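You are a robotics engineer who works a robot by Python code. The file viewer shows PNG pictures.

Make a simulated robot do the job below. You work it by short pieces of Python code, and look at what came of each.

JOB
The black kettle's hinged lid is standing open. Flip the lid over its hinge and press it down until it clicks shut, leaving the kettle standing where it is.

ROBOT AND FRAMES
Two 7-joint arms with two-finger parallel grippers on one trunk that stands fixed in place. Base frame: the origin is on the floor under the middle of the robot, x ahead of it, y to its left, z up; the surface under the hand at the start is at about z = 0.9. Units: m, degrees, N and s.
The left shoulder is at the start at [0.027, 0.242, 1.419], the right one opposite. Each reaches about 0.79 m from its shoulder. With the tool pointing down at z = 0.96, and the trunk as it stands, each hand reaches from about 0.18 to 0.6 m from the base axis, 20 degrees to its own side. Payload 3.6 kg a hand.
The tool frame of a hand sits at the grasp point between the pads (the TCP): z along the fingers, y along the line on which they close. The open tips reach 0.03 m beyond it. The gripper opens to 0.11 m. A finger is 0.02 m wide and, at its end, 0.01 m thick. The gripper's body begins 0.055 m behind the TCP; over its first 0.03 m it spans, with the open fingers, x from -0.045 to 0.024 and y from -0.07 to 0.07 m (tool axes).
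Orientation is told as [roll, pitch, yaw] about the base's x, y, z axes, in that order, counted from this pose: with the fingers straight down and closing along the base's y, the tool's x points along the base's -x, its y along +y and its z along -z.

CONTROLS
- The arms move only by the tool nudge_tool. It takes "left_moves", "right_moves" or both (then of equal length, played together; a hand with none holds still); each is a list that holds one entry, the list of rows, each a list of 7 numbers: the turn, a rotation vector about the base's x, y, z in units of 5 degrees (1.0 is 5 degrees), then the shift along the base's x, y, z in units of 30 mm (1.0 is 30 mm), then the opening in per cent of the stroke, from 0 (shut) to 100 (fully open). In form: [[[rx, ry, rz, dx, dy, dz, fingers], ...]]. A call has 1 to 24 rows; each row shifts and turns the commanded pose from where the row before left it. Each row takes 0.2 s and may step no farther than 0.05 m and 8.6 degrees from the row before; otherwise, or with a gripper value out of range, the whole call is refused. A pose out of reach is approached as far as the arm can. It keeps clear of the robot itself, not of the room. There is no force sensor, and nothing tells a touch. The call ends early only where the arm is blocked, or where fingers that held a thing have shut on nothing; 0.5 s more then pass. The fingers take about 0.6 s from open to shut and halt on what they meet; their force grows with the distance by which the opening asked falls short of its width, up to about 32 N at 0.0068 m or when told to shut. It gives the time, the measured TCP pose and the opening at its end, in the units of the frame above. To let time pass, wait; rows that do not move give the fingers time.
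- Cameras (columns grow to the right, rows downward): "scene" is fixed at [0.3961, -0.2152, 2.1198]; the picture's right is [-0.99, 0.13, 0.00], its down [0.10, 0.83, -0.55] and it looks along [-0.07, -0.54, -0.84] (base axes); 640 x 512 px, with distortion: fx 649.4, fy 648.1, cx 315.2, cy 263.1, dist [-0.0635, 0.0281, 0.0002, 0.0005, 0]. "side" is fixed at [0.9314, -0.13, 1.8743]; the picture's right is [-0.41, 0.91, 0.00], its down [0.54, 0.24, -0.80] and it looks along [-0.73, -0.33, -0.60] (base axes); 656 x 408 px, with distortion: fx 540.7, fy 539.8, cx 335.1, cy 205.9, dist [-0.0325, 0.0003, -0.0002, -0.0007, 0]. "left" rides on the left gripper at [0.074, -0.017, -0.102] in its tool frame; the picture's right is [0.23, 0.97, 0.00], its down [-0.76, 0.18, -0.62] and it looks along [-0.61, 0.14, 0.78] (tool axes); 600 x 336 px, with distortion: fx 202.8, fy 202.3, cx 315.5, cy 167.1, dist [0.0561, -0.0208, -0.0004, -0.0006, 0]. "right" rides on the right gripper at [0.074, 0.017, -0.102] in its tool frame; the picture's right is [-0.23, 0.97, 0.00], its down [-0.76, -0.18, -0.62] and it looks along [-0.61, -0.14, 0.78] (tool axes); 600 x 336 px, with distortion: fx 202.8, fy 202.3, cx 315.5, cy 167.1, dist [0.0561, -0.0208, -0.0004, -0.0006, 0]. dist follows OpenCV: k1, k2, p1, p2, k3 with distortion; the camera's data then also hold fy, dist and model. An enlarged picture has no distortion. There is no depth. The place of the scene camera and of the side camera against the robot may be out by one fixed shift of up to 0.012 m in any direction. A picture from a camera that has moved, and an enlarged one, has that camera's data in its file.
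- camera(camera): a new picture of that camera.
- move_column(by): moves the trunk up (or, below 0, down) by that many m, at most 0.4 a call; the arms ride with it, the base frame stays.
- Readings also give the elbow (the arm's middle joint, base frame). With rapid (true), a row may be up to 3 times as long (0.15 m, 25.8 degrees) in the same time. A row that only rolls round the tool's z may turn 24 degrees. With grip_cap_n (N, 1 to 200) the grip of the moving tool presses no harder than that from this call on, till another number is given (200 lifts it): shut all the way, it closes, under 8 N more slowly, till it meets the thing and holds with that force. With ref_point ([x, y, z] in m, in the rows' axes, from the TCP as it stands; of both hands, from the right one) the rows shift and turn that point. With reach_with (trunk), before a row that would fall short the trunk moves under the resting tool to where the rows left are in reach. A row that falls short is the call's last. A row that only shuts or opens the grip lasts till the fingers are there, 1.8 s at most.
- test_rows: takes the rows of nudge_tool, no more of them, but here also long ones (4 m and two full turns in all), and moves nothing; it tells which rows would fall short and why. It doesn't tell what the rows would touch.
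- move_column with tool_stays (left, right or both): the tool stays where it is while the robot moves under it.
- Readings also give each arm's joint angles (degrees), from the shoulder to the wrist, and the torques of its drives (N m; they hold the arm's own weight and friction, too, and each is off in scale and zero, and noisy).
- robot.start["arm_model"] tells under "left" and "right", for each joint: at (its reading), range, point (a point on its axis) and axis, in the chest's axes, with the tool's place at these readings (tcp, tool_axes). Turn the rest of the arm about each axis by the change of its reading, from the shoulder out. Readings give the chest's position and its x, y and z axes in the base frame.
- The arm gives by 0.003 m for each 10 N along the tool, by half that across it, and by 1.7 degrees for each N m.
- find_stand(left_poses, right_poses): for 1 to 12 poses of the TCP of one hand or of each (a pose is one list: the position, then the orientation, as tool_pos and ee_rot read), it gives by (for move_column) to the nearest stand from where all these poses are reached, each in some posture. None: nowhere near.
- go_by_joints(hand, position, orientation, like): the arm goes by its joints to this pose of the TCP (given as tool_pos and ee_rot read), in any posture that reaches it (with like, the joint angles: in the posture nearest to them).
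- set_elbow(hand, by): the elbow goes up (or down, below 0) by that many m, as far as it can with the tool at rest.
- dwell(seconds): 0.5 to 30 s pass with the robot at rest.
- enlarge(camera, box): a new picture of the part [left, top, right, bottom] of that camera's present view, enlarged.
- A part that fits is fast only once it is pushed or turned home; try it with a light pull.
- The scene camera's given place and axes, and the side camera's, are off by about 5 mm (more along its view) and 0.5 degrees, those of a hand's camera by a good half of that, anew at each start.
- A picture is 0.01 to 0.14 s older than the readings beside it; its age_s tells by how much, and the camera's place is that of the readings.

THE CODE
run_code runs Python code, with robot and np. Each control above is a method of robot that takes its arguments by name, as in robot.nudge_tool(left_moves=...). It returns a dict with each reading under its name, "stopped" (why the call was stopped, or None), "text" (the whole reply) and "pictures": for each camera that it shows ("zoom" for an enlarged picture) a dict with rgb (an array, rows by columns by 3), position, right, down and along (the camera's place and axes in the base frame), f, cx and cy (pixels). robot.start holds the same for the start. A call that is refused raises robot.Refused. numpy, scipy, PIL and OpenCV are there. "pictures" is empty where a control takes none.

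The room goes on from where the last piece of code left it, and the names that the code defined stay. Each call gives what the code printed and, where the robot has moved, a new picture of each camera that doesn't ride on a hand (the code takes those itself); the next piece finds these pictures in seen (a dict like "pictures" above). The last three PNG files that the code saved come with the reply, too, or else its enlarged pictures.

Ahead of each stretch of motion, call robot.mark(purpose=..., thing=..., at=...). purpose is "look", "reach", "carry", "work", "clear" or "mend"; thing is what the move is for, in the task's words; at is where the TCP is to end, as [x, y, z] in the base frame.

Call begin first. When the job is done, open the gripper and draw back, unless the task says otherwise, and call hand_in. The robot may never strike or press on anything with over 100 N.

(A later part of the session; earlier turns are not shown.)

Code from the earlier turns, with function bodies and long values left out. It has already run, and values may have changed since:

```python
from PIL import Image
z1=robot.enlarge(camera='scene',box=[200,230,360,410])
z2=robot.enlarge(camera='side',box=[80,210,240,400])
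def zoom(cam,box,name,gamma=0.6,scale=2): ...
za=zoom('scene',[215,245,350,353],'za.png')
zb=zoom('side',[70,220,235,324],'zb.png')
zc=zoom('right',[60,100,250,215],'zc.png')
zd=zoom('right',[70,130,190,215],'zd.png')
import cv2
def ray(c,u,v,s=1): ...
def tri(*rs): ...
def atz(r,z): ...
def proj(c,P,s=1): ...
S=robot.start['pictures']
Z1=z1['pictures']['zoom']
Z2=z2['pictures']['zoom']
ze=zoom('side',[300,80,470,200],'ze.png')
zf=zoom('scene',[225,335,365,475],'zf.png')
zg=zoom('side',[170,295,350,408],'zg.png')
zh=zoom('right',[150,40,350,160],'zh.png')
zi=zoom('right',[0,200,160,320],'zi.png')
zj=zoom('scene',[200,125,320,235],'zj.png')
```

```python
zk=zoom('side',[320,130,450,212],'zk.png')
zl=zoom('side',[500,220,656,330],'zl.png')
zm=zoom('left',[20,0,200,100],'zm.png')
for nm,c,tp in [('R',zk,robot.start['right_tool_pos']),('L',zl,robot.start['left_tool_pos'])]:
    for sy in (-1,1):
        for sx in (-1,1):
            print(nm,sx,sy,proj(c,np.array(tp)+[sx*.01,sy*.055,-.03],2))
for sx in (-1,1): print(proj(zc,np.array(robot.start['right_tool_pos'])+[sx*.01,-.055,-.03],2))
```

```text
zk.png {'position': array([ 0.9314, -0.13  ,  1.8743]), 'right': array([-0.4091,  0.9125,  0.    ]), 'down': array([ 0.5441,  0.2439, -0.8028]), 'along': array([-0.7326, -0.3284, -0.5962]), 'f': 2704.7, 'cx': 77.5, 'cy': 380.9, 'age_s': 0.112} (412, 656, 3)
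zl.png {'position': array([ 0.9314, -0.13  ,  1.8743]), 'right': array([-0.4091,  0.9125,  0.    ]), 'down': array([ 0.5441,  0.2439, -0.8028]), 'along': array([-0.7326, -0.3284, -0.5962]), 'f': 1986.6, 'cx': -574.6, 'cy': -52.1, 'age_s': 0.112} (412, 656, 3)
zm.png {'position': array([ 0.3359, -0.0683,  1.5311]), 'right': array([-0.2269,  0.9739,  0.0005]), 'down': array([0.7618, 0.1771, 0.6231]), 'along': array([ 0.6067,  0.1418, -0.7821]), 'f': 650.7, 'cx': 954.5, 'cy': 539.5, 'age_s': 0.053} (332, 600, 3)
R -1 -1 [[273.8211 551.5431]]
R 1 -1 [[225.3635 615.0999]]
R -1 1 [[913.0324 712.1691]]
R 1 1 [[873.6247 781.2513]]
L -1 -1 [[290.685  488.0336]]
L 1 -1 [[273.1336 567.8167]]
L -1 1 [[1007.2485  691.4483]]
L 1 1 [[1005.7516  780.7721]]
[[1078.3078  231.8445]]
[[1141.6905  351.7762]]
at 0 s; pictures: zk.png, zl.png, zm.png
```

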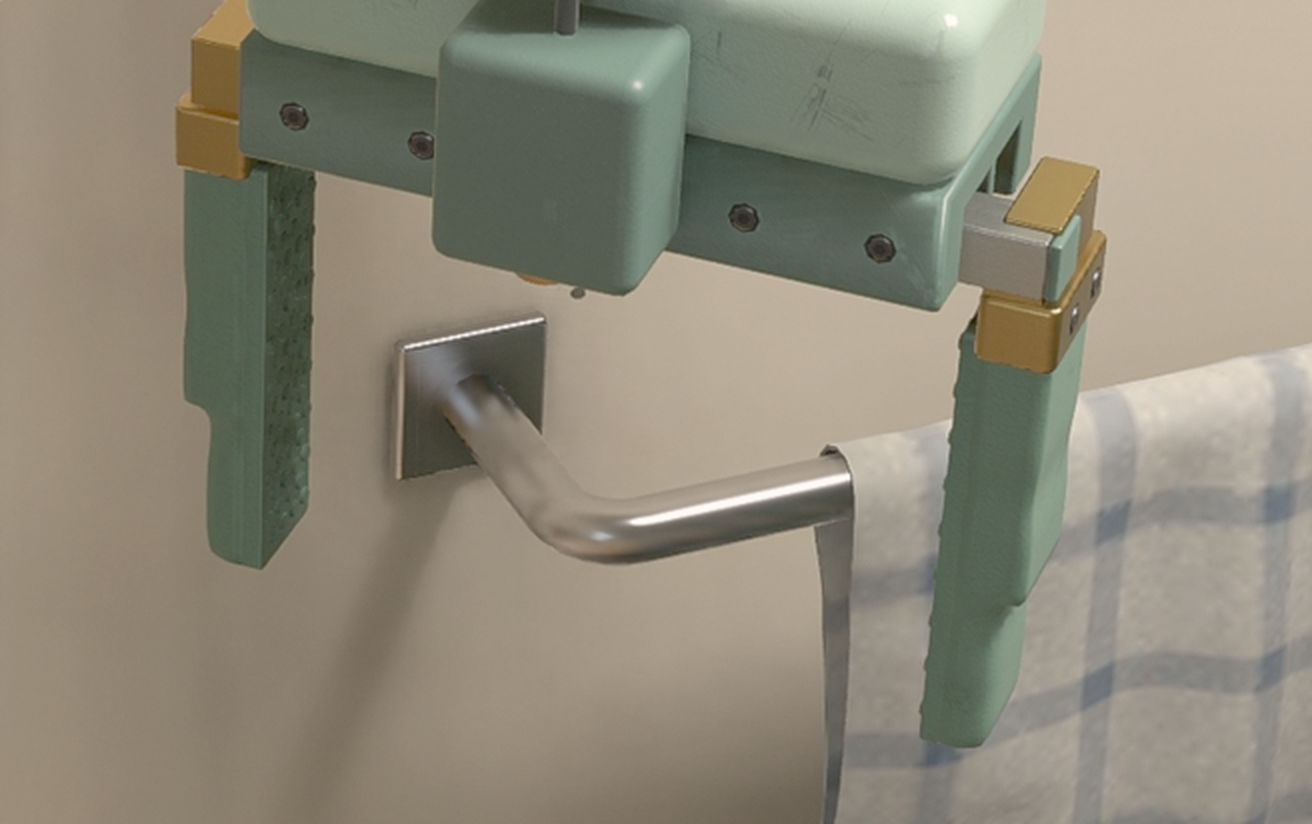

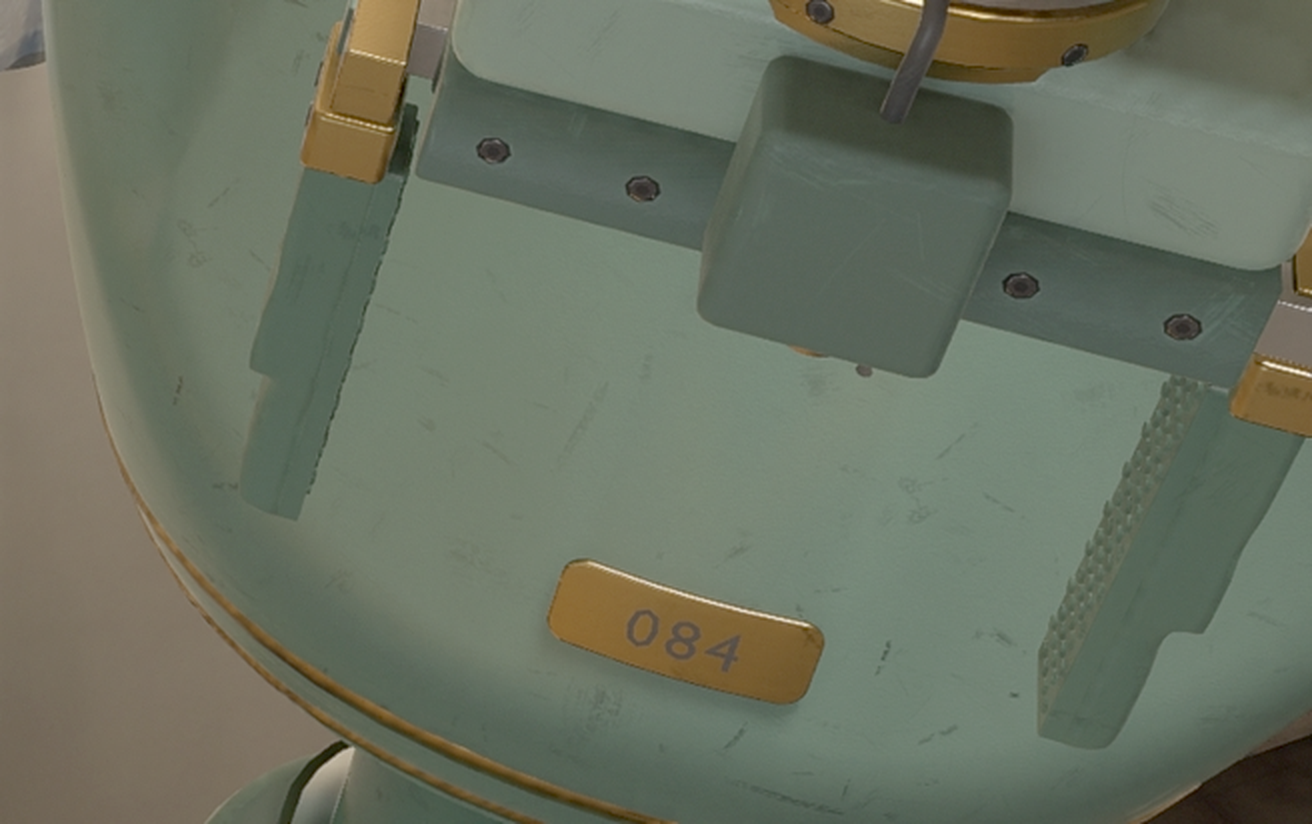

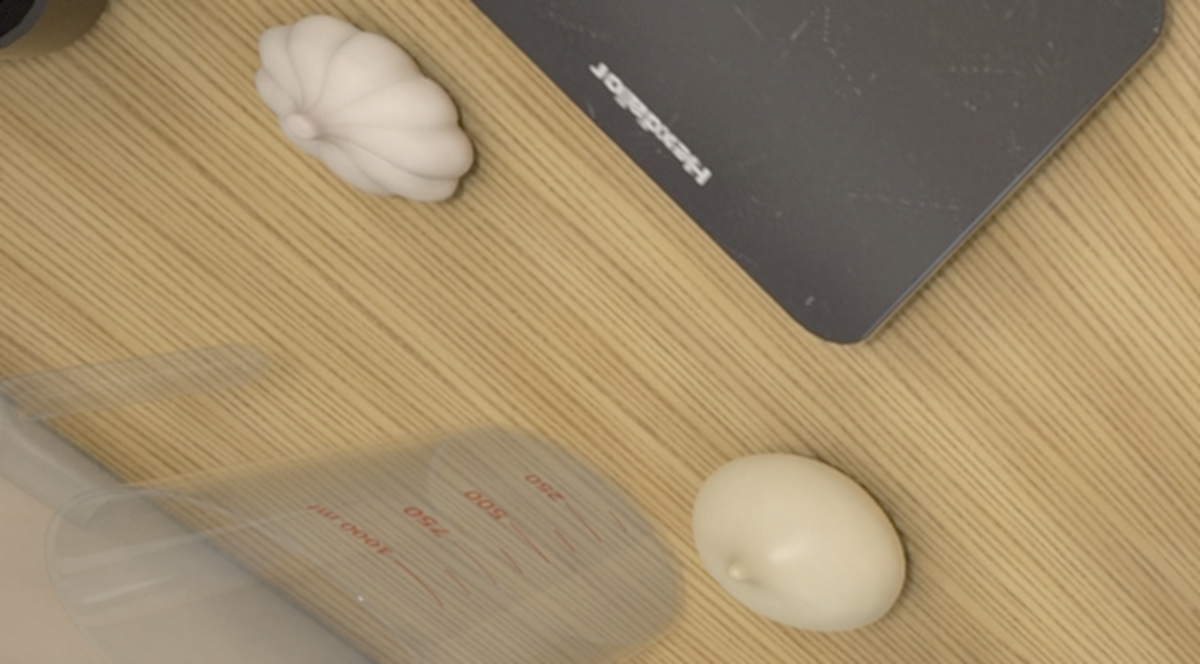

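```python
from scipy.optimize import least_squares
from scipy.spatial.transform import Rotation as Ro
for z,n in [(za,'scene'),(zb,'side'),(zc,'right'),(zd,'right'),(ze,'side'),(zf,'scene'),(zg,'side'),(zh,'right'),(zi,'right'),(zj,'scene'),(zk,'side'),(zl,'side'),(zm,'left'),(Z1,'scene'),(Z2,'side')]: z['cam']=n
for n in S: S[n]['cam']=n
obs={
'plugN':[(za,768,342),(zb,612,104),(zd,380,405)],
'plugF':[(za,440,117),(zd,379,586)],
'knob':[(za,724,168),(zd,284,401)],
'spout':[(za,205,962),(zb,575,775)],
'hingeN':[(zb,595,378),(zd,577,205)],
'hingeF':[(zb,484,402),(zd,577,262)],
'garlic':[(zf,227,753),(zg,216,753),(zh,591,589),(zm,299,126)],
'dot':[(zf,1167,778),(zg,742,243),(zh,439,103)],
'T':[(zg,1137,528),(zh,811,151)],
'd1':[(zg,1130,613),(zh,845,200)],
'd2':[(zg,1208,588),(zh,870,155)],
'd3':[(zg,1285,761),(zh,978,227)],
'd4':[(zg,1206,788),(zh,952,269)],
'gaugeB':[(zf,611,358),(zg,170,332),(zh,335,459)],
'gaugeT':[(zf,594,147),(zg,76,83),(zh,218,571)],
'sw':[(zf,868,211),(zg,213,150),(zh,191,328)],
'shelfT':[(zj,985,577),(zi,0,250),(S['side'],98.5*2,163.5*2)],
'shelfB':[(zj,989,652),(zi,77,188)],
'shelfBack':[(zj,221,106),(zi,161,476)],
}
RT=np.array(robot.start['right_tool_pos']);LT=np.array(robot.start['left_tool_pos'])
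known=[(zk,262,568,RT+[.01,-.055,-.03]),(zk,308,503,RT+[-.01,-.055,-.03]),(zk,921,738,RT+[.01,.055,-.03]),
(zl,298,519,LT+[.01,-.055,-.03]),(zl,1039,736,LT+[.01,.055,-.03]),
(zc,1050,223,RT+[-.01,-.055,-.03]),(zc,1115,343,RT+[.01,-.055,-.03])]
cams=['scene','side','right','left']
def adj(c,x):
    i=cams.index(c['cam']);d=x[6*i:6*i+6]
    B=np.c_[c['right'],c['down'],c['along']]
    B2=B@Ro.from_rotvec(d[3:]).as_matrix()
    o=dict(c);o['position']=np.array(c['position'])+B@d[:3]+(x[24:27] if i<2 else 0)
    o['right'],o['down'],o['along']=B2.T
    return o
def BA():
    names=list(obs)
    P0=np.array([tri(*[ray(c,u,v,2) for c,u,v in obs[n]])[0] for n in names])
    def res(x):
        r=[]
        P=x[27:].reshape(-1,3)
        for n,p in zip(names,P):
            for c,u,v in obs[n]: r+=list((proj(adj(c,x),p,2)[0]-[u,v])/2.5)
        for c,u,v,p in known: r+=list((proj(adj(c,x),p,2)[0]-[u,v])/6)
        sig=np.r_[[.003,.003,.006,.005,.005,.005]*2,[.002,.002,.003,.003,.003,.003]*2,[.005]*3]
        return np.r_[r,x[:27]/sig]
    s=least_squares(res,np.r_[np.zeros(27),P0.ravel()],loss='soft_l1',f_scale=2,x_scale=0.01)
    C=np.linalg.inv(s.jac.T@s.jac)
    print(s.cost);print(s.x[:24].reshape(4,6),s.x[24:27])
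    return s.x[:27],dict(zip(names,s.x[27:].reshape(-1,3))),np.sqrt(np.diag(C))[27:].reshape(-1,3)
X,PT,sd=BA()
def ab(p): return np.array([(p[0]+p[1])/2**.5,(p[0]-p[1])/2**.5,p[2]])
for (n,p),e in zip(PT.items(),sd): print(n,p,ab(p),e)
```

```text
21.78302350911889
[[-0.001  -0.004  -0.0023  0.0065  0.0026 -0.0045]
 [ 0.0008  0.0031  0.0009 -0.0026 -0.0012  0.0005]
 [ 0.0012  0.0001  0.0063 -0.0037  0.0008  0.0007]
 [ 0.0005 -0.0002  0.001  -0.0001  0.0011  0.0006]] [ 0.0052 -0.0039 -0.0002]
plugN [ 0.3591 -0.7901  1.2109] [-0.3047  0.8126  1.2109] [0.0011 0.0019 0.0017]
plugF [ 0.4125 -0.8433  1.2126] [-0.3046  0.888   1.2126] [0.0013 0.0023 0.0021]
knob [ 0.3622 -0.8383  1.1945] [-0.3367  0.8489  1.1945] [0.0012 0.0023 0.0021]
spout [ 0.4711 -0.7328  1.1103] [-0.1851  0.8513  1.1103] [0.0012 0.002  0.0022]
hingeN [ 0.3634 -0.8186  1.1128] [-0.3219  0.8358  1.1128] [0.0013 0.0023 0.0021]
hingeF [ 0.3823 -0.8382  1.1116] [-0.3223  0.863   1.1116] [0.0013 0.0024 0.0022]
garlic [ 0.4899 -0.6238  0.9511] [-0.0946  0.7875  0.9511] [0.0013 0.002  0.0027]
dot [ 0.248  -0.6029  0.9065] [-0.2509  0.6017  0.9065] [0.0015 0.0021 0.0034]
T [ 0.304  -0.438   0.9208] [-0.0948  0.5247  0.9208] [0.0015 0.0015 0.003 ]
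d1 [ 0.3291 -0.4288  0.9178] [-0.0705  0.5359  0.9178] [0.0015 0.0015 0.0029]
d2 [ 0.3124 -0.4117  0.9181] [-0.0702  0.5121  0.9181] [0.0015 0.0014 0.0029]
d3 [ 0.3555 -0.3692  0.9189] [-0.0097  0.5124  0.9189] [0.0015 0.0013 0.0029]
d4 [ 0.3721 -0.3858  0.919 ] [-0.0096  0.5359  0.919 ] [0.0015 0.0014 0.0028]
gaugeB [ 0.3822 -0.7163  0.9569] [-0.2363  0.7767  0.9569] [0.0014 0.0022 0.0029]
gaugeT [ 0.3827 -0.7285  1.0589] [-0.2445  0.7857  1.0589] [0.0012 0.0021 0.0024]
sw [ 0.3077 -0.7574  0.9409] [-0.318   0.7531  0.9409] [0.0015 0.0025 0.0032]
shelfT [ 0.3453 -0.8828  1.3402] [-0.3801  0.8684  1.3402] [0.0013 0.0024 0.0017]
shelfB [ 0.3445 -0.8816  1.3223] [-0.3798  0.867   1.3223] [0.0013 0.0024 0.0018]
shelfBack [ 0.4693 -1.0064  1.3433] [-0.3798  1.0435  1.3433] [0.0016 0.0032 0.0021]
at 0 s; pictures: none, as the robot has not moved
```

```python
def xyz(q): 
    q=np.asarray(q,float); return np.stack([(q[...,0]+q[...,1])/2**.5,(q[...,0]-q[...,1])/2**.5,q[...,2]],-1)
A_,B_,C_,D_=[adj(c,X) for c in (za,zb,zc,zd)]
for p in [(957,473),(1279,685),(400,115),(0,505)]: print('wall za',ab(atz(ray(A_,*p,2),.9)))
for p in [(850,571),(1310,453)]: print('wall zb',ab(atz(ray(B_,*p,2),.9)))
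for p in [(440,0),(423,270)]: print('wall zc',ab(atz(ray(C_,*p,2),.9)))
print('counter',ab(atz(ray(adj(S['side'],X),313,261),.9)))
rimA=[(180,640),(215,545),(290,465),(400,413),(500,400),(798,650),(770,780),(690,872),(600,918)]
rimB=[(318,600),(345,520),(420,445),(640,385),(740,410),(797,490),(790,570),(345,680)]
rimD=[(600,188),(700,157),(800,178),(595,290),(660,365),(760,428)]
def rr(x):
    r=[]
    for c,ps in ((A_,rimA),(B_,rimB),(D_,rimD)):
        for p in ps: r.append(np.linalg.norm(ab(atz(ray(c,*p,2),x[2]))[:2]-x[:2])-x[3])
    return r
s=least_squares(rr,[-.26,.85,1.11,.06]);print('rim',s.x,np.round(s.fun,4))
print('lid near top',ab(tri(ray(A_,808,290,2),ray(B_,620,62,2),ray(D_,315,405,2))[0]))
print('lid far top',ab(tri(ray(A_,462,60,2),ray(D_,320,590,2))[0]))
def atb(r,b):
    o,d=ab(r[0]),ab(r[1]);return o+d*(b-o[1])/d[1]
for nm,c,p in [('handle top',D_,(362,90)),('handle top2',D_,(400,160)),('handle3',D_,(470,195)),('knob top',D_,(240,415)),('knob top',A_,(745,140)),('knob base',A_,(693,208)),('hinge',D_,(565,230))]:
    print(nm,atb(ray(c,*p,2),.85))
zn=zoom('right',[100,140,150,175],'zn.png',gamma=.5)
zo=zoom('side',[115,255,160,285],'zo.png',gamma=.45)
```

```text
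wall za [-0.4509  0.8822  0.9   ]
wall za [-0.4519  0.7902  0.9   ]
wall za [-0.4473  1.0494  0.9   ]
wall za [-0.3077  1.051   0.9   ]
wall zb [-0.451   0.7904  0.9   ]
wall zb [-0.4514  0.6431  0.9   ]
wall zc [-0.4526  0.8561  0.9   ]
wall zc [-0.453   1.0509  0.9   ]
counter [-0.4401  0.4366  0.9   ]
rim [-0.2626  0.8494  1.112   0.0584] [-0.0003  0.0005  0.0007  0.0005  0.0004  0.0003  0.0004 -0.0002 -0.0012
 -0.0015 -0.0013 -0.     -0.0003  0.     -0.0007  0.0014  0.0004  0.0007
  0.0006 -0.0007 -0.0004 -0.001   0.0016]
lid near top [-0.3131  0.8098  1.2179]
lid far top [-0.3149  0.8911  1.2164]
handle top [-0.3913  0.85    1.0894]
handle top2 [-0.369   0.85    1.1087]
handle3 [-0.3496  0.85    1.1118]
knob top [-0.3415  0.85    1.2013]
knob top [-0.3438  0.85    1.194 ]
knob base [-0.3286  0.85    1.1896]
hinge [-0.3253  0.85    1.1118]
zn.png {'position': array([ 0.1856, -0.3416,  1.5027]), 'right': array([ 0.2258,  0.9742, -0.0011]), 'down': array([ 0.7618, -0.176 ,  0.6234]), 'along': array([ 0.6071, -0.1417, -0.7819]), 'f': 1972.6, 'cx': 2091.7, 'cy': 256.5, 'age_s': 0.035} (332, 600, 3)
zo.png {'position': array([ 0.9314, -0.13  ,  1.8743]), 'right': array([-0.4091,  0.9125,  0.    ]), 'down': array([ 0.5441,  0.2439, -0.8028]), 'along': array([-0.7326, -0.3284, -0.5962]), 'f': 7337.1, 'cx': 3021.0, 'cy': -669.8, 'age_s': 0.112} (412, 656, 3)
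at 0 s; pictures: zn.png, zo.png
```

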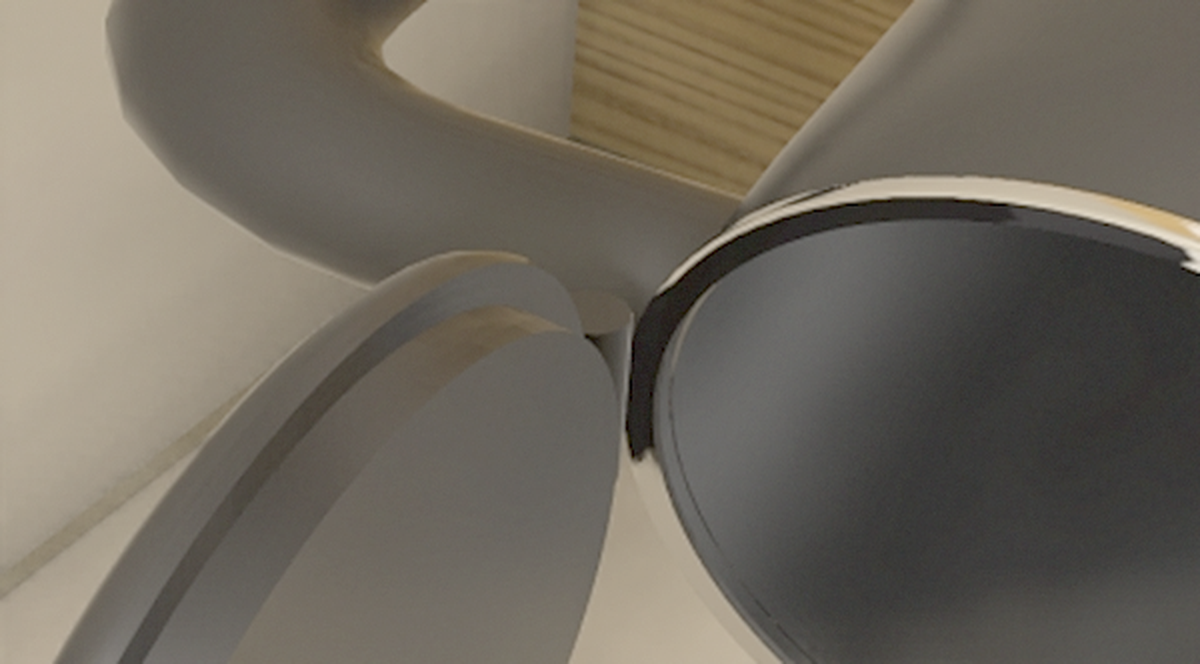

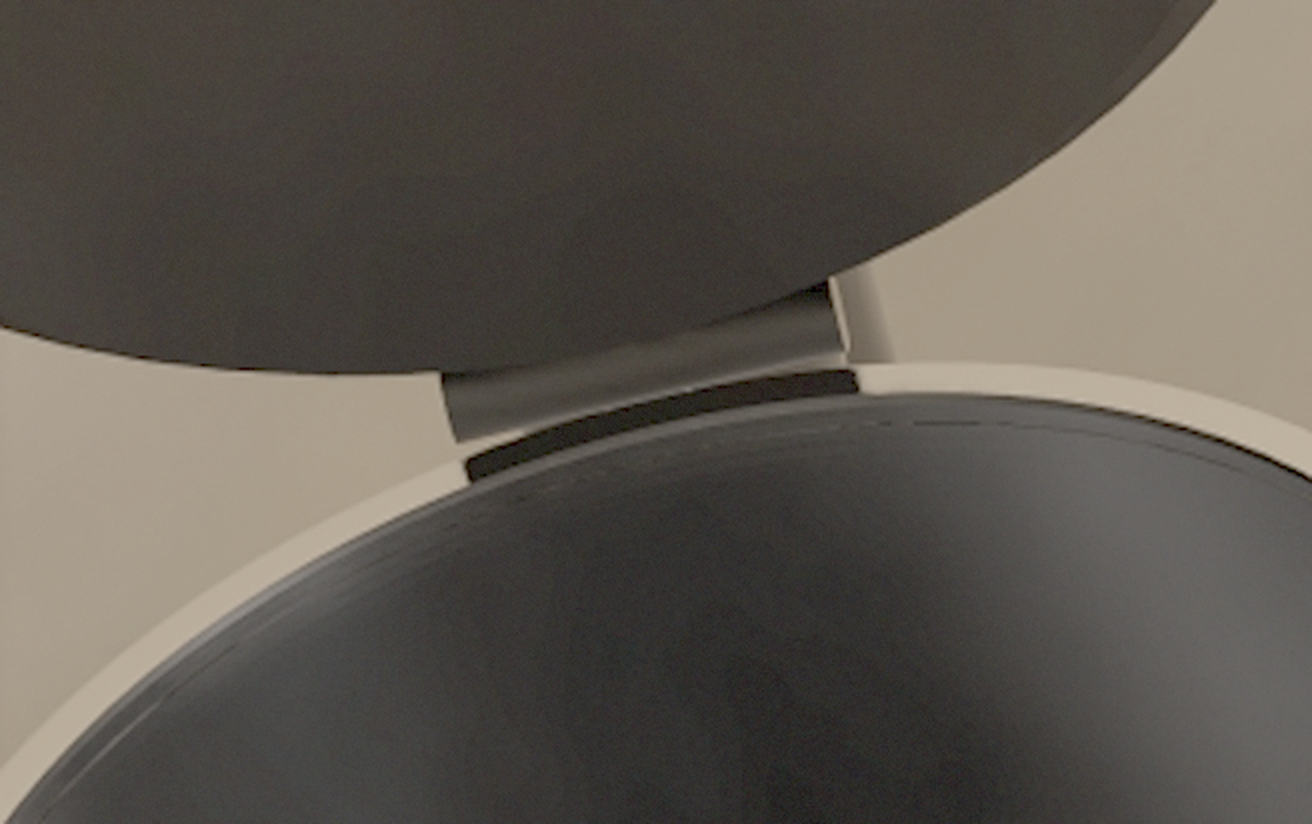

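```python
zn['cam']='right';zo['cam']='side'
N_,O_=adj(zn,X),adj(zo,X)
print('hinge end',ab(tri(ray(N_,598,313,2),ray(O_,836,308,2))[0]), atb(ray(N_,598,313,2),.836), atb(ray(O_,836,308,2),.836))
H=np.array([-.3245,.8495,1.115])
def lidpt(th,r,db,n):
    t=np.radians(th); return H+np.array([r*np.cos(t)-n*np.sin(t),db,r*np.sin(t)+n*np.cos(t)])
pl={0:(A_,[(412,150),(450,235),(520,318),(610,398),(720,475),(800,508),(856,480),(825,400)]),
1:(B_,[(300,342),(380,375),(470,382),(560,367),(650,325),(711,200),(680,145)]),
2:(D_,[(420,320),(480,243),(540,212),(569,260),(545,370),(490,470),(430,552)])}
def rr(x):
    th,n,rc,R=x;t=np.radians(th);nv=np.array([-np.sin(t),0,np.cos(t)]);c0=lidpt(th,rc,0,n);r=[]
    for c,ps in pl.values():
        ph=np.radians(np.arange(0,360,.2))
        Q=proj(c,xyz(np.array([lidpt(th,rc+R*np.cos(f),R*np.sin(f),n) for f in ph])),2)
        for p in ps: r.append(np.linalg.norm(Q-p,axis=1).min())
    return r
s=least_squares(rr,[85,-.01,.062,.054],x_scale=[1,.001,.001,.001],diff_step=1e-3);print(s.x,np.round(s.fun,1))
th=s.x[0];t=np.radians(th)
for nm,p in [('plugN',ab(PT['plugN'])),('knob',ab(PT['knob'])),('top',np.array([-.314,.81,1.217])),('kb',np.array([-0.3286,0.85,1.1896])),('kt',np.array([-0.3438,0.85,1.194]))]:
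    d=p-H;print(nm,d[0]*np.cos(t)+d[2]*np.sin(t),-d[0]*np.sin(t)+d[2]*np.cos(t))
```

```text
hinge end [-0.3235  0.8353  1.1162] [-0.324   0.836   1.1162] [-0.3331  0.836   1.1075]
[82.3818 -0.0064  0.0612  0.0528] [2.4 0.9 0.4 1.1 0.1 2.2 5.  2.  3.  0.3 1.1 0.8 4.8 1.9 2.3 2.8 3.8 2.8
 2.7 3.  1.2 5.2]
plugN 0.09764738628670638 -0.006872113730944035
knob 0.07716027613208766 0.022624120557739037
top 0.10249169041668972 0.0031150273721828933
kb 0.07339798825960564 0.013953684798030684
kt 0.0757440561356861 0.02960283702813001
at 0 s; pictures: none, as the robot has not moved
```

```python
H=np.array([-.324,.8495,1.116])
R0=np.diag([-1.,1,-1])
def Rt(rpy): return Ro.from_euler('xyz',rpy,degrees=True).as_matrix()@R0
RPY=[0,-45,-52]
Rg=Rt(RPY);print([ab(Rg[:,i]) for i in range(3)])
corner=np.array([.01,.01,.03])
def tcp_for(q): return xyz(q)-Rg@corner
def mkrows(poses,p,R,grip):
    rows=[]
    for i,(p2,R2) in enumerate(poses):
        rv=Ro.from_matrix(R2@R.T).as_rotvec(degrees=True)/5
        g=grip[i] if hasattr(grip,'__len__') else grip
        rows.append([*map(float,rv),*map(float,(p2-p)/.03),float(g)]);p,R=p2,R2
    return rows
p0=RT.copy();Rs=Rt(robot.start['right_ee_rot'])
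DB=-.031;RR=.078
pe=tcp_for(lidpt(82,RR,DB,.022));print(pe,ab(pe))
c1=p0+(pe-p0)*.35;c2=pe-xyz([0.005,.13,-.06])
def bez(s): return (1-s)**3*p0+3*(1-s)**2*s*c1+3*(1-s)*s*s*c2+s**3*pe
N=16
rv=Ro.from_matrix(Rg@Rs.T).as_rotvec()
ss=[(.5-.5*np.cos(np.pi*(i+1)/N))*.7+.3*(i+1)/N for i in range(N)]
app=[(bez(s),Ro.from_rotvec(rv*min(1,s/.92)).as_matrix()@Rs) for s in ss]
for p,R in app: print(ab(p),ab(p+R@corner))
rows=mkrows(app,p0,Rs,[max(0,100-15*(i+1)) for i in range(N)])
print(np.array(rows))
arc=[(tcp_for(lidpt(t,RR,DB,.005)),Rg) for t in (70,55,40,25,10,0,-4)]
print(robot.test_rows(right_moves=[rows+mkrows(arc,pe,Rg,0)])['text'])
# FK
M=robot.start['arm_model']['right']
def fk(q,st=robot.start):
    R=np.eye(3);t=np.zeros(3);pts=[];axs=[]
    for i in range(7):
        p=np.array(M['point'][i]);ax=np.array(M['axis'][i]);pts.append(R@p+t);axs.append(R@ax)
        Ri=Ro.from_rotvec(ax/np.linalg.norm(ax)*np.radians(q[i]-M['at'][i])).as_matrix()
        t=R@(p-Ri@p)+t;R=R@Ri
    Cc=np.array(st['chest axes']).T;c=np.array(st['chest position'])
    return Cc@(R@np.array(M['tcp'])+t)+c,Cc@R@np.array(M['tool_axes']).T,np.array(pts)@Cc.T+c,np.array(axs)@Cc.T
q=np.array(robot.start['right_joint angles']);print(fk(q)[:2])
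lo,hi=np.array(M['range']).T
for p,R in app+arc:
    f=lambda x:np.r_[(fk(x)[0]-p)*1000,Ro.from_matrix(fk(x)[1]@R.T).as_rotvec()*300,(x-q)*.05]
    s=least_squares(f,q,bounds=(lo,hi));q=s.x
    print(np.round(q),round(np.linalg.norm(s.fun[:6]),1),ab(fk(q)[2][3]))
```

```text
[array([ 0.0862, -0.7018, -0.7071]), array([0.9925, 0.1219, 0.    ]), array([-0.0862,  0.7018, -0.7071])]
[ 0.3253 -0.8106  1.2246] [-0.3431  0.8032  1.2246]
[-0.0766  0.4479  1.3955] [-0.0761  0.4344  1.3652]
[-0.0886  0.4625  1.3885] [-0.0873  0.45    1.3578]
[-0.1054  0.4816  1.3792] [-0.103   0.4705  1.348 ]
[-0.1269  0.5045  1.3681] [-0.1234  0.4952  1.3364]
[-0.1529  0.5306  1.3554] [-0.1481  0.5235  1.3233]
[-0.1821  0.559   1.3415] [-0.1763  0.5544  1.3092]
[-0.2132  0.589   1.3269] [-0.2063  0.5872  1.2945]
[-0.244   0.6199  1.3118] [-0.2362  0.621   1.2796]
[-0.2725  0.6507  1.2969] [-0.2641  0.6549  1.265 ]
[-0.2969  0.6809  1.2823] [-0.2882  0.688   1.2511]
[-0.3161  0.7096  1.2686] [-0.3073  0.7193  1.2381]
[-0.3296  0.7359  1.2561] [-0.3209  0.748   1.2264]
[-0.3378  0.7591  1.2451] [-0.3294  0.7733  1.2163]
[-0.3418  0.7785  1.2361] [-0.3336  0.7938  1.2078]
[-0.3432  0.7934  1.2292] [-0.335   0.8086  1.2009]
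[-0.3431  0.8032  1.2246] [-0.3349  0.8185  1.1963]
[[-0.1127 -0.2317 -0.2731  0.0526 -0.4059 -0.1561 85.    ]
 [-0.1711 -0.3516 -0.4146  0.0627 -0.6266 -0.2352 70.    ]
 [-0.2261 -0.4646 -0.5478  0.055  -0.8445 -0.3079 55.    ]
 [-0.2756 -0.5663 -0.6677  0.0322 -1.0488 -0.3712 40.    ]
 [-0.3177 -0.6528 -0.7697  0.003  -1.2259 -0.4232 25.    ]
 [-0.3507 -0.7207 -0.8498 -0.02   -1.3605 -0.4624 10.    ]
 [-0.3735 -0.7675 -0.905  -0.0237 -1.4391 -0.4884  0.    ]
 [-0.3851 -0.7914 -0.9331  0.001  -1.4529 -0.5008  0.    ]
 [-0.3851 -0.7914 -0.9331  0.0562 -1.4    -0.4996  0.    ]
 [-0.3735 -0.7675 -0.905   0.1354 -1.2869 -0.4852  0.    ]
 [-0.3507 -0.7207 -0.8498  0.224  -1.127  -0.4575  0.    ]
 [-0.3177 -0.6528 -0.7697  0.303  -0.9387 -0.4171  0.    ]
 [-0.2756 -0.5663 -0.6677  0.3533 -0.7415 -0.3648  0.    ]
 [-0.1559 -0.3204 -0.3778  0.3607 -0.5519 -0.3018  0.    ]
 [ 0.      0.      0.      0.3193 -0.3809 -0.2301  0.    ]
 [ 0.      0.      0.      0.2336 -0.2327 -0.1525  0.    ]]
every row is in reach
(array([ 0.26  , -0.3581,  1.399 ]), array([[-1.    ,  0.0009,  0.0003],
       [ 0.0009,  1.    ,  0.0014],
       [-0.0003,  0.0014, -1.    ]]))
[ 17. 141.  -8. 128. 161. -84.  45.] 0.0 [-0.3213  0.3032  1.6548]
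[ 19. 140. -12. 128. 157. -82.  45.] 0.0 [-0.3301  0.3035  1.6482]
[ 22. 138. -17. 128. 151. -80.  45.] 0.0 [-0.3412  0.3031  1.6394]
[ 25. 137. -24. 127. 144. -77.  45.] 0.0 [-0.3537  0.3018  1.6288]
[ 28. 135. -31. 126. 137. -73.  44.] 0.0 [-0.3663  0.3     1.617 ]
[ 31. 134. -39. 123. 129. -68.  43.] 0.0 [-0.3776  0.2992  1.6046]
[ 34. 132. -46. 120. 121. -62.  43.] 0.0 [-0.387   0.3007  1.5918]
[ 35. 130. -52. 115. 114. -56.  43.] 0.0 [-0.3938  0.306   1.5784]
[ 36. 127. -57. 110. 107. -50.  44.] 0.0 [-0.3981  0.3153  1.5643]
[ 37. 124. -61. 104. 100. -44.  47.] 0.0 [-0.3997  0.328   1.5493]
[ 36. 120. -63.  98.  94. -40.  51.] 0.0 [-0.3992  0.3428  1.5328]
[ 36. 116. -64.  93.  87. -37.  57.] 0.0 [-0.3969  0.358   1.515 ]
[ 36. 111. -65.  87.  81. -35.  62.] 0.0 [-0.3934  0.3721  1.4966]
[ 36. 107. -64.  82.  79. -35.  64.] 0.0 [-0.3884  0.3846  1.4798]
[ 37. 104. -63.  77.  81. -35.  59.] 0.0 [-0.3831  0.3949  1.4652]
[ 37. 101. -62.  74.  82. -36.  56.] 0.0 [-0.3787  0.4017  1.4547]
[ 38.  99. -59.  77.  76. -41.  65.] 0.0 [-0.3744  0.4076  1.4458]
[ 38.  97. -59.  78.  72. -43.  70.] 0.0 [-0.3703  0.4125  1.4376]
[ 38.  95. -58.  79.  68. -45.  74.] 0.0 [-0.3653  0.418   1.4279]
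[ 38.  93. -59.  79.  65. -45.  77.] 0.0 [-0.3598  0.4232  1.4174]
[ 37.  90. -59.  78.  62. -44.  79.] 0.0 [-0.3543  0.4277  1.4069]
[ 36.  89. -60.  77.  60. -43.  81.] 0.0 [-0.3509  0.4302  1.4   ]
[ 36.  88. -60.  76.  59. -43.  81.] 0.0 [-0.3496  0.431   1.3974]
at 0 s; pictures: scene, side
```

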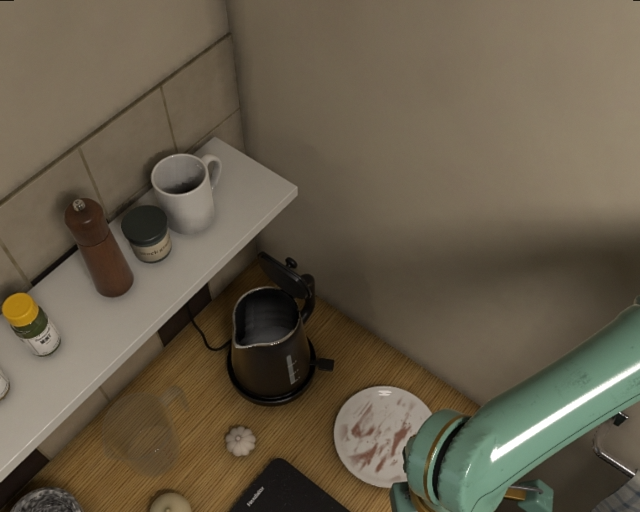

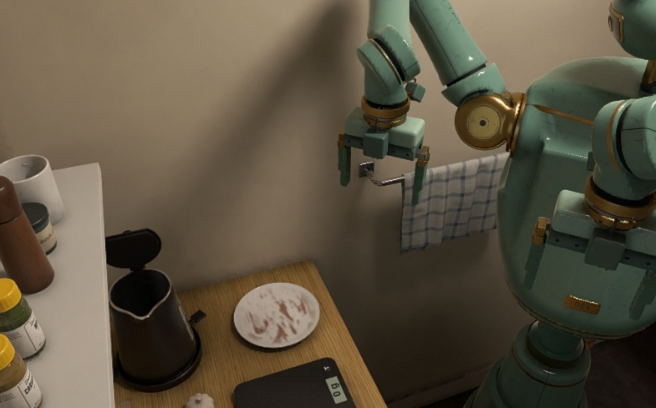

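```python
q0=np.array(robot.start['right_joint angles'])
_,_,J0,_=fk(q0);SH=J0[1];L1=np.linalg.norm(J0[3]-SH);L2=np.linalg.norm(J0[5]-J0[3]);print(L1,L2,ab(SH))
def worst(p,R):
    W=p-R[:,2]*.19;d=np.linalg.norm(W-SH);u=(W-SH)/d;x=(L1**2-L2**2+d*d)/(2*d);r=np.sqrt(max(0,L1**2-x*x))
    return ab(SH+u*x)[0]-r*np.sqrt(1-ab(u)[0]**2),d
def box(x0,x1,y0,y1,z0,z1,st=.004):
    g=[np.linspace(a,b,max(2,int((b-a)/st)+1)) for a,b in((x0,x1),(y0,y1),(z0,z1))]
    return np.array(np.meshgrid(*g)).reshape(3,-1).T
FING=np.vstack([box(-.01,.01,-.01,.01,0,.03,.002),box(-.01,.01,-.016,.016,-.055,0,.002)])
BODY=np.vstack([box(-.026,.026,-.07,.07,-.11,-.045,.008),box(-.047,0,-.02,.02,-.105,-.055,.008),box(-.045,.045,-.045,.045,-.23,-.11,.01),box(.05,.1,-.005,.04,-.13,-.085,.01)])
def lid_dist(Pw,th):
    Q=np.c_[(Pw[:,0]+Pw[:,1])/2**.5,(Pw[:,0]-Pw[:,1])/2**.5,Pw[:,2]]-H;t=np.radians(th)
    r=Q[:,0]*np.cos(t)+Q[:,2]*np.sin(t);n=-Q[:,0]*np.sin(t)+Q[:,2]*np.cos(t);b=Q[:,1]
    e=np.maximum(np.hypot(r-.0612,b)-.06,r-.103);h=np.maximum(n-.005,-.007-n)
    d=np.where((e>0)|(h>0),np.hypot(np.maximum(e,0),np.maximum(h,0)),np.maximum(e,h))
    e=np.hypot(r-.077,b)-.012;h=np.maximum(n-.03,-n)
    k=np.where((e>0)|(h>0),np.hypot(np.maximum(e,0),np.maximum(h,0)),np.maximum(e,h))
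    return d.min(),k.min()
def room(p,R):
    P=np.vstack([FING,BODY])@R.T+p;Q=np.c_[(P[:,0]+P[:,1])/2**.5,(P[:,0]-P[:,1])/2**.5,P[:,2]]
    return Q[:,0].min()+.452,np.hypot(np.maximum(.867-Q[:,1],0),np.maximum(1.322-Q[:,2],0)).min()
RPY=[0,-38,-63];Rg=Rt(RPY)
DB=-.031;RR=.076
pe=tcp_for(lidpt(82,RR,DB,.027));print(pe,ab(pe))
c1=p0+xyz([-.02,.15,-.05]);c2=pe-xyz([-0.005,.075,-.06])
rv=Ro.from_matrix(Rg@Rs.T).as_rotvec()
u=np.linspace(0,1,400);Bz=np.array([bez(s) for s in u]);sl=np.r_[0,np.cumsum(np.linalg.norm(np.diff(Bz,axis=0),axis=1))];print(sl[-1])
N=17
ss=[(.5-.5*np.cos(np.pi*(i+1)/N))*.7+.3*(i+1)/N for i in range(N)]
app=[(bez(np.interp(s*sl[-1],sl,u)),Ro.from_rotvec(rv*min(1,s/.94)).as_matrix()@Rs) for s in ss]
q=q0.copy()
arc=[(tcp_for(lidpt(t,RR,DB,.005)),Rg) for t in (70,55,40,25,10,0)]
for (p,R),t in zip(app+arc,[82]*N+[70,55,40,25,10,0]):
    f=lambda x:np.r_[(fk(x)[0]-p)*1000,Ro.from_matrix(fk(x)[1]@R.T).as_rotvec()*300,(x-q)*.05]
    s=least_squares(f,q,bounds=(lo,hi));q=s.x
    print(ab(p).round(3),'elb',ab(fk(q)[2][3]).round(3),'worst',np.round(worst(p,R),3),'lid,knob',np.round(lid_dist(np.vstack([FING,BODY])@R.T+p,t),3),'wall,shelf',np.round(room(p,R),3))
rows=mkrows(app,p0,Rs,[max(0,100-15*(i+1)) for i in range(N)])
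print(robot.test_rows(right_moves=[rows+mkrows(arc,pe,Rg,0)])['text'])
```

```text
0.3133375102432216 0.28938540585155487 [-0.152   0.1887  1.4174]
[ 0.3245 -0.8144  1.2248] [-0.3464  0.8053  1.2248]
0.5015756863495962
[-0.071  0.449  1.396] elb [-0.315  0.306  1.657] worst [-0.353  0.318] lid,knob [0.418 0.456] wall,shelf [0.308 0.351]
[-0.075  0.465  1.391] elb [-0.316  0.312  1.654] worst [-0.356  0.323] lid,knob [0.403 0.441] wall,shelf [0.306 0.338]
[-0.083  0.486  1.384] elb [-0.318  0.317  1.65 ] worst [-0.361  0.33 ] lid,knob [0.383 0.42 ] wall,shelf [0.296 0.321]
[-0.095  0.51   1.375] elb [-0.322  0.322  1.644] worst [-0.368  0.337] lid,knob [0.358 0.396] wall,shelf [0.283 0.301]
[-0.112  0.537  1.365] elb [-0.327  0.327  1.637] worst [-0.376  0.346] lid,knob [0.33  0.368] wall,shelf [0.265 0.281]
[-0.133  0.564  1.354] elb [-0.333  0.332  1.629] worst [-0.385  0.356] lid,knob [0.297 0.336] wall,shelf [0.243 0.26 ]
[-0.157  0.593  1.342] elb [-0.34   0.336  1.62 ] worst [-0.394  0.368] lid,knob [0.258 0.296] wall,shelf [0.22 0.24]
[-0.184  0.621  1.33 ] elb [-0.345  0.341  1.611] worst [-0.401  0.382] lid,knob [0.217 0.255] wall,shelf [0.194 0.217]
[-0.212  0.648  1.317] elb [-0.349  0.348  1.601] worst [-0.406  0.398] lid,knob [0.176 0.215] wall,shelf [0.168 0.194]
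[-0.24   0.675  1.304] elb [-0.352  0.357  1.59 ] worst [-0.408  0.415] lid,knob [0.137 0.176] wall,shelf [0.143 0.173]
[-0.266  0.7    1.291] elb [-0.354  0.367  1.577] worst [-0.409  0.434] lid,knob [0.101 0.141] wall,shelf [0.119 0.151]
[-0.291  0.724  1.278] elb [-0.355  0.378  1.562] worst [-0.406  0.454] lid,knob [0.072 0.11 ] wall,shelf [0.095 0.129]
[-0.312  0.746  1.265] elb [-0.355  0.39   1.546] worst [-0.402  0.473] lid,knob [0.044 0.082] wall,shelf [0.074 0.109]
[-0.328  0.766  1.253] elb [-0.355  0.401  1.527] worst [-0.395  0.491] lid,knob [0.023 0.057] wall,shelf [0.059 0.09 ]
[-0.339  0.783  1.242] elb [-0.354  0.411  1.507] worst [-0.388  0.506] lid,knob [0.017 0.036] wall,shelf [0.049 0.075]
[-0.345  0.796  1.232] elb [-0.354  0.418  1.485] worst [-0.378  0.521] lid,knob [0.019 0.019] wall,shelf [0.043 0.064]
[-0.346  0.805  1.225] elb [-0.354  0.423  1.466] worst [-0.371  0.531] lid,knob [0.014 0.008] wall,shelf [0.041 0.058]
[-0.309  0.805  1.219] elb [-0.353  0.427  1.448] worst [-0.362  0.522] lid,knob [-0.     0.006] wall,shelf [0.079 0.061]
[-0.291  0.805  1.211] elb [-0.353  0.429  1.423] worst [-0.356  0.519] lid,knob [-0.     0.005] wall,shelf [0.097 0.065]
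[-0.275  0.805  1.198] elb [-0.35   0.431  1.395] worst [-0.35   0.517] lid,knob [-0.     0.004] wall,shelf [0.112 0.073]
[-0.263  0.805  1.182] elb [-0.344  0.432  1.374] worst [-0.344  0.518] lid,knob [-0.     0.004] wall,shelf [0.124 0.082]
[-0.256  0.805  1.164] elb [-0.338  0.433  1.357] worst [-0.338  0.52 ] lid,knob [0.    0.004] wall,shelf [0.131 0.09 ]
[-0.254  0.805  1.151] elb [-0.335  0.434  1.348] worst [-0.335  0.523] lid,knob [-0.     0.005] wall,shelf [0.133 0.097]
every row is in reach
at 0 s; pictures: scene, side
```

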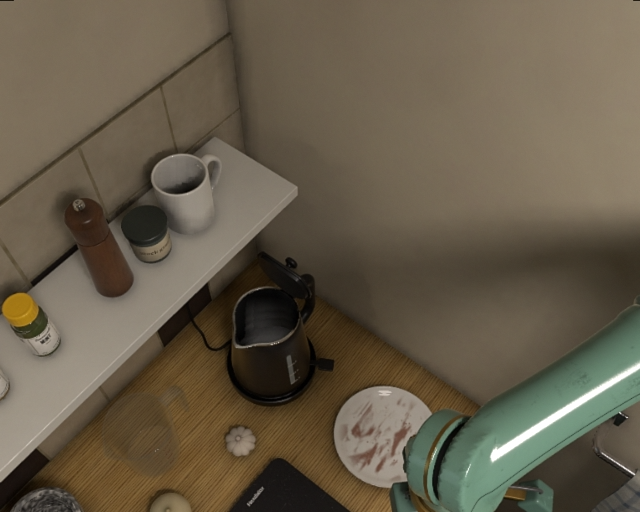

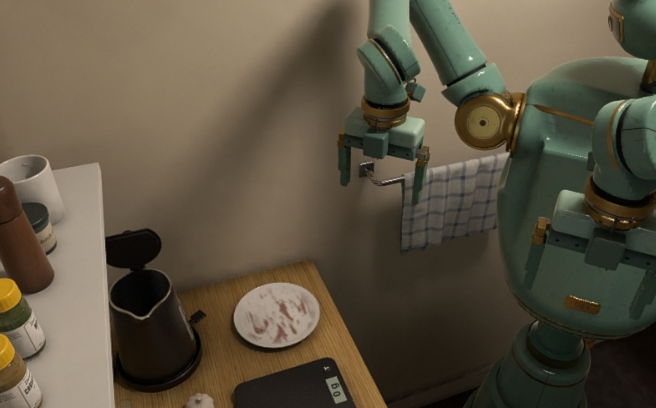

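```python
DB=-.033
pe=tcp_for(lidpt(82,RR,DB,.027))
c1=p0+xyz([-.045,.26,-.05]);c2=pe-xyz([-0.003,.05,-.07])
u=np.linspace(0,1,400);Bz=np.array([bez(s) for s in u]);sl=np.r_[0,np.cumsum(np.linalg.norm(np.diff(Bz,axis=0),axis=1))];print(sl[-1])
N=18
ss=[(.5-.5*np.cos(np.pi*(i+1)/N))*.7+.3*(i+1)/N for i in range(N)]
app=[(bez(np.interp(s*sl[-1],sl,u)),Rt([0,-38*s**1.6,-63*min(1,s/.9)])) for s in ss]
q=q0.copy()
arc=[(tcp_for(lidpt(t,RR,DB,.005)),Rg) for t in (70,55,40,25,10,0)]
for (p,R),t in zip(app+arc,[82]*N+[70,55,40,25,10,0]):
    f=lambda x:np.r_[(fk(x)[0]-p)*1000,Ro.from_matrix(fk(x)[1]@R.T).as_rotvec()*300,(x-q)*.05]
    s=least_squares(f,q,bounds=(lo,hi));q=s.x
    print(ab(p).round(3),q.round(),'elb',ab(fk(q)[2][3]).round(3),'worst',np.round(worst(p,R),3),'lid,knob',np.round(lid_dist(np.vstack([FING,BODY])@R.T+p,t),3),'wall,shelf',np.round(room(p,R),3))
rows=mkrows(app,p0,Rs,[max(0,100-15*(i+1)) for i in range(N)])
print(np.linalg.norm(np.array(rows)[:,:3],axis=1).max()*5,np.linalg.norm(np.array(rows)[:,3:6],axis=1).max()*.03)
print(robot.test_rows(right_moves=[rows+mkrows(arc,pe,Rg,0)]))
```

```text
0.5126970870807812
[-0.071  0.449  1.398] [ 15. 141.  -7. 127. 163. -85.  45.] elb [-0.314  0.307  1.658] worst [-0.352  0.321] lid,knob [0.418 0.456] wall,shelf [0.308 0.351]
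[-0.075  0.465  1.395] [ 14. 140.  -8. 125. 161. -85.  45.] elb [-0.312  0.314  1.656] worst [-0.353  0.331] lid,knob [0.404 0.441] wall,shelf [0.307 0.337]
[-0.08   0.486  1.391] [ 13. 139. -10. 122. 160. -84.  45.] elb [-0.311  0.322  1.652] worst [-0.354  0.344] lid,knob [0.385 0.422] wall,shelf [0.3   0.318]
[-0.088  0.51   1.385] [ 11. 138. -12. 118. 157. -83.  45.] elb [-0.311  0.331  1.647] worst [-0.356  0.359] lid,knob [0.362 0.399] wall,shelf [0.29  0.297]
[-0.099  0.538  1.378] [ 10. 136. -14. 114. 155. -81.  45.] elb [-0.311  0.341  1.64 ] worst [-0.359  0.375] lid,knob [0.335 0.372] wall,shelf [0.277 0.272]
[-0.113  0.568  1.37 ] [  8. 135. -17. 110. 152. -79.  46.] elb [-0.313  0.35   1.632] worst [-0.362  0.393] lid,knob [0.306 0.343] wall,shelf [0.26  0.247]
[-0.132  0.599  1.361] [  8. 132. -20. 105. 149. -77.  46.] elb [-0.316  0.359  1.622] worst [-0.366  0.411] lid,knob [0.276 0.313] wall,shelf [0.241 0.223]
[-0.154  0.629  1.351] [  7. 130. -22. 101. 145. -74.  46.] elb [-0.32   0.368  1.612] worst [-0.369  0.427] lid,knob [0.24  0.276] wall,shelf [0.219 0.197]
[-0.179  0.658  1.34 ] [  6. 128. -25.  97. 141. -70.  46.] elb [-0.324  0.375  1.601] worst [-0.374  0.443] lid,knob [0.2   0.237] wall,shelf [0.196 0.172]
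[-0.206  0.684  1.328] [  6. 126. -28.  93. 137. -66.  47.] elb [-0.329  0.381  1.591] worst [-0.377  0.457] lid,knob [0.161 0.197] wall,shelf [0.172 0.151]
[-0.234  0.708  1.315] [  5. 124. -31.  89. 133. -61.  48.] elb [-0.332  0.387  1.58 ] worst [-0.381  0.47 ] lid,knob [0.123 0.16 ] wall,shelf [0.148 0.133]
[-0.261  0.729  1.302] [  4. 122. -34.  85. 129. -56.  50.] elb [-0.333  0.393  1.57 ] worst [-0.383  0.482] lid,knob [0.089 0.127] wall,shelf [0.121 0.114]
[-0.287  0.747  1.288] [  2. 120. -35.  82. 124. -51.  52.] elb [-0.333  0.4    1.56 ] worst [-0.384  0.492] lid,knob [0.063 0.1  ] wall,shelf [0.096 0.099]
[-0.309  0.762  1.274] [ -1. 119. -36.  78. 120. -46.  55.] elb [-0.332  0.408  1.55 ] worst [-0.383  0.502] lid,knob [0.039 0.075] wall,shelf [0.075 0.086]
[-0.327  0.776  1.26 ] [ -5. 117. -36.  75. 116. -42.  59.] elb [-0.328  0.417  1.539] worst [-0.381  0.511] lid,knob [0.021 0.054] wall,shelf [0.059 0.072]
[-0.339  0.787  1.246] [ -7. 114. -35.  72. 112. -38.  59.] elb [-0.33   0.423  1.525] worst [-0.379  0.519] lid,knob [0.017 0.035] wall,shelf [0.048 0.067]
[-0.345  0.797  1.234] [-11. 112. -33.  70. 108. -36.  60.] elb [-0.329  0.429  1.512] worst [-0.376  0.525] lid,knob [0.02 0.02] wall,shelf [0.043 0.062]
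[-0.346  0.803  1.225] [-14. 111. -30.  68. 105. -34.  61.] elb [-0.328  0.433  1.503] worst [-0.373  0.529] lid,knob [0.014 0.01 ] wall,shelf [0.041 0.06 ]
[-0.309  0.803  1.219] [-22. 114. -24.  72. 101. -33.  71.] elb [-0.308  0.443  1.512] worst [-0.364  0.52 ] lid,knob [-0.     0.008] wall,shelf [0.079 0.063]
[-0.291  0.803  1.211] [-27. 115. -21.  73.  98. -33.  76.] elb [-0.297  0.45   1.513] worst [-0.358  0.517] lid,knob [-0.     0.007] wall,shelf [0.097 0.067]
[-0.275  0.803  1.198] [-33. 116. -18.  74.  95. -31.  81.] elb [-0.285  0.457  1.51 ] worst [-0.352  0.516] lid,knob [-0.     0.006] wall,shelf [0.112 0.074]
[-0.263  0.803  1.182] [-38. 117. -14.  73.  93. -30.  86.] elb [-0.274  0.464  1.504] worst [-0.346  0.516] lid,knob [-0.     0.006] wall,shelf [0.124 0.084]
[-0.256  0.803  1.164] [-45. 118. -11.  73.  90. -28.  90.] elb [-0.264  0.471  1.495] worst [-0.34   0.518] lid,knob [0.    0.006] wall,shelf [0.131 0.092]
[-0.254  0.803  1.151] [-49. 118.  -9.  72.  88. -27.  92.] elb [-0.259  0.475  1.487] worst [-0.337  0.521] lid,knob [-0.     0.007] wall,shelf [0.133 0.098]
6.318976141127114 0.03969503446938998
{'stopped': None, 'text': 'every row is in reach', 'every row is in reach': '', 'pictures': {}}
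at 0 s; pictures: scene, side
```

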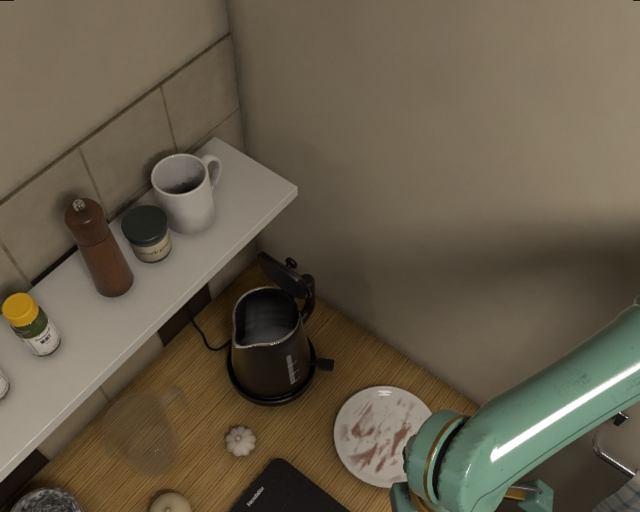

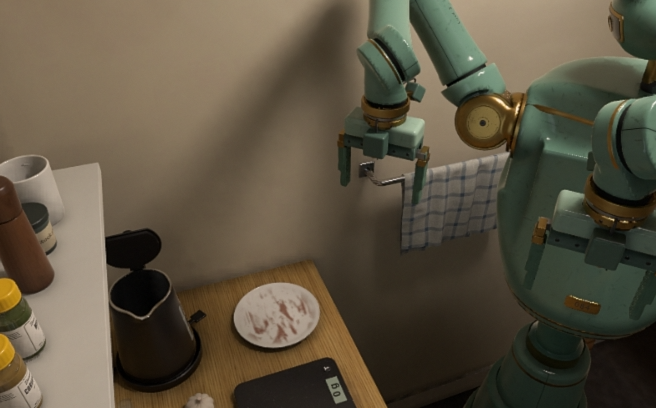

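```python
robot.mark(purpose='reach',thing="kettle's lid",at=[float(v) for v in pe])
r1=robot.nudge_tool(right_moves=[rows])
print(r1['text']);print(ab(r1['right_tool_pos']),ab(pe),ab(r1['right_elbow']))
pc,Rc=pe.copy(),Rg.copy()
h1=robot.camera(camera='right')['pictures']['right']
Image.fromarray((255*(h1['rgb']/255.)**.6).astype(np.uint8)).resize((1200,672),Image.LANCZOS).save('h1.png')
y1=zoom('scene',[215,215,385,353],'y1.png')
y2=zoom('right',[230,50,410,170],'y2.png')
```

```text
time_s: 4.2
left_tool_pos: [0.4093, -0.0496, 1.4284]
left_ee_rot: [0.1, 0.0, 0.0]
left_finger_gap: 0.1101
left_joint angles: [122.3, 0.0, -95.3, 71.8, -97.8, 116.8, -147.4]
left_joint torques: [13.37, 3.41, 5.34, -3.31, 0.15, 0.01, -0.07]
left_elbow: [0.2948, 0.2123, 1.5778]
right_tool_pos: [0.3238, -0.8119, 1.2245]
right_ee_rot: [0.1, -37.7, -63.1]
right_finger_gap: 0.0002
right_joint angles: [6.9, 101.7, -34.1, 68.7, 93.5, -46.9, 64.5]
right_joint torques: [5.28, 16.3, 6.97, -3.01, -0.38, 0.17, 0.04]
right_elbow: [0.0442, -0.5505, 1.4683]
right joints allow a turn about the tool's z of: [150.0, -230.0]
trunk travel left (down, up): [-0.532, 0.231]
chest position: [0.0063, 0.0005, 1.4178]
chest axes: [[0.9998, 0.0, -0.019], [0.0, 1.0, 0.0002], [0.019, -0.0002, 0.9998]]
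[-0.3451  0.8031  1.2245] [-0.3464  0.8033  1.2248] [-0.358   0.4205  1.4683]
y1.png {'position': array([ 0.3961, -0.2152,  2.1198]), 'right': array([-0.9921,  0.1255,  0.    ]), 'down': array([ 0.105 ,  0.8303, -0.5473]), 'along': array([-0.0687, -0.543 , -0.8369]), 'f': 2397.5, 'cx': 376.3, 'cy': 178.3, 'age_s': 0.081} (512, 640, 3)
y2.png {'position': array([ 0.283 , -0.6964,  1.2616]), 'right': array([0.9495, 0.2804, 0.1412]), 'down': array([-0.0599, -0.2794,  0.9584]), 'along': array([ 0.308 , -0.9183, -0.2484]), 'f': 569.0, 'cx': 287.4, 'cy': 323.8, 'age_s': 0.027} (332, 600, 3)
at 4 s; pictures: scene, side, h1.png, y1.png, y2.png
```

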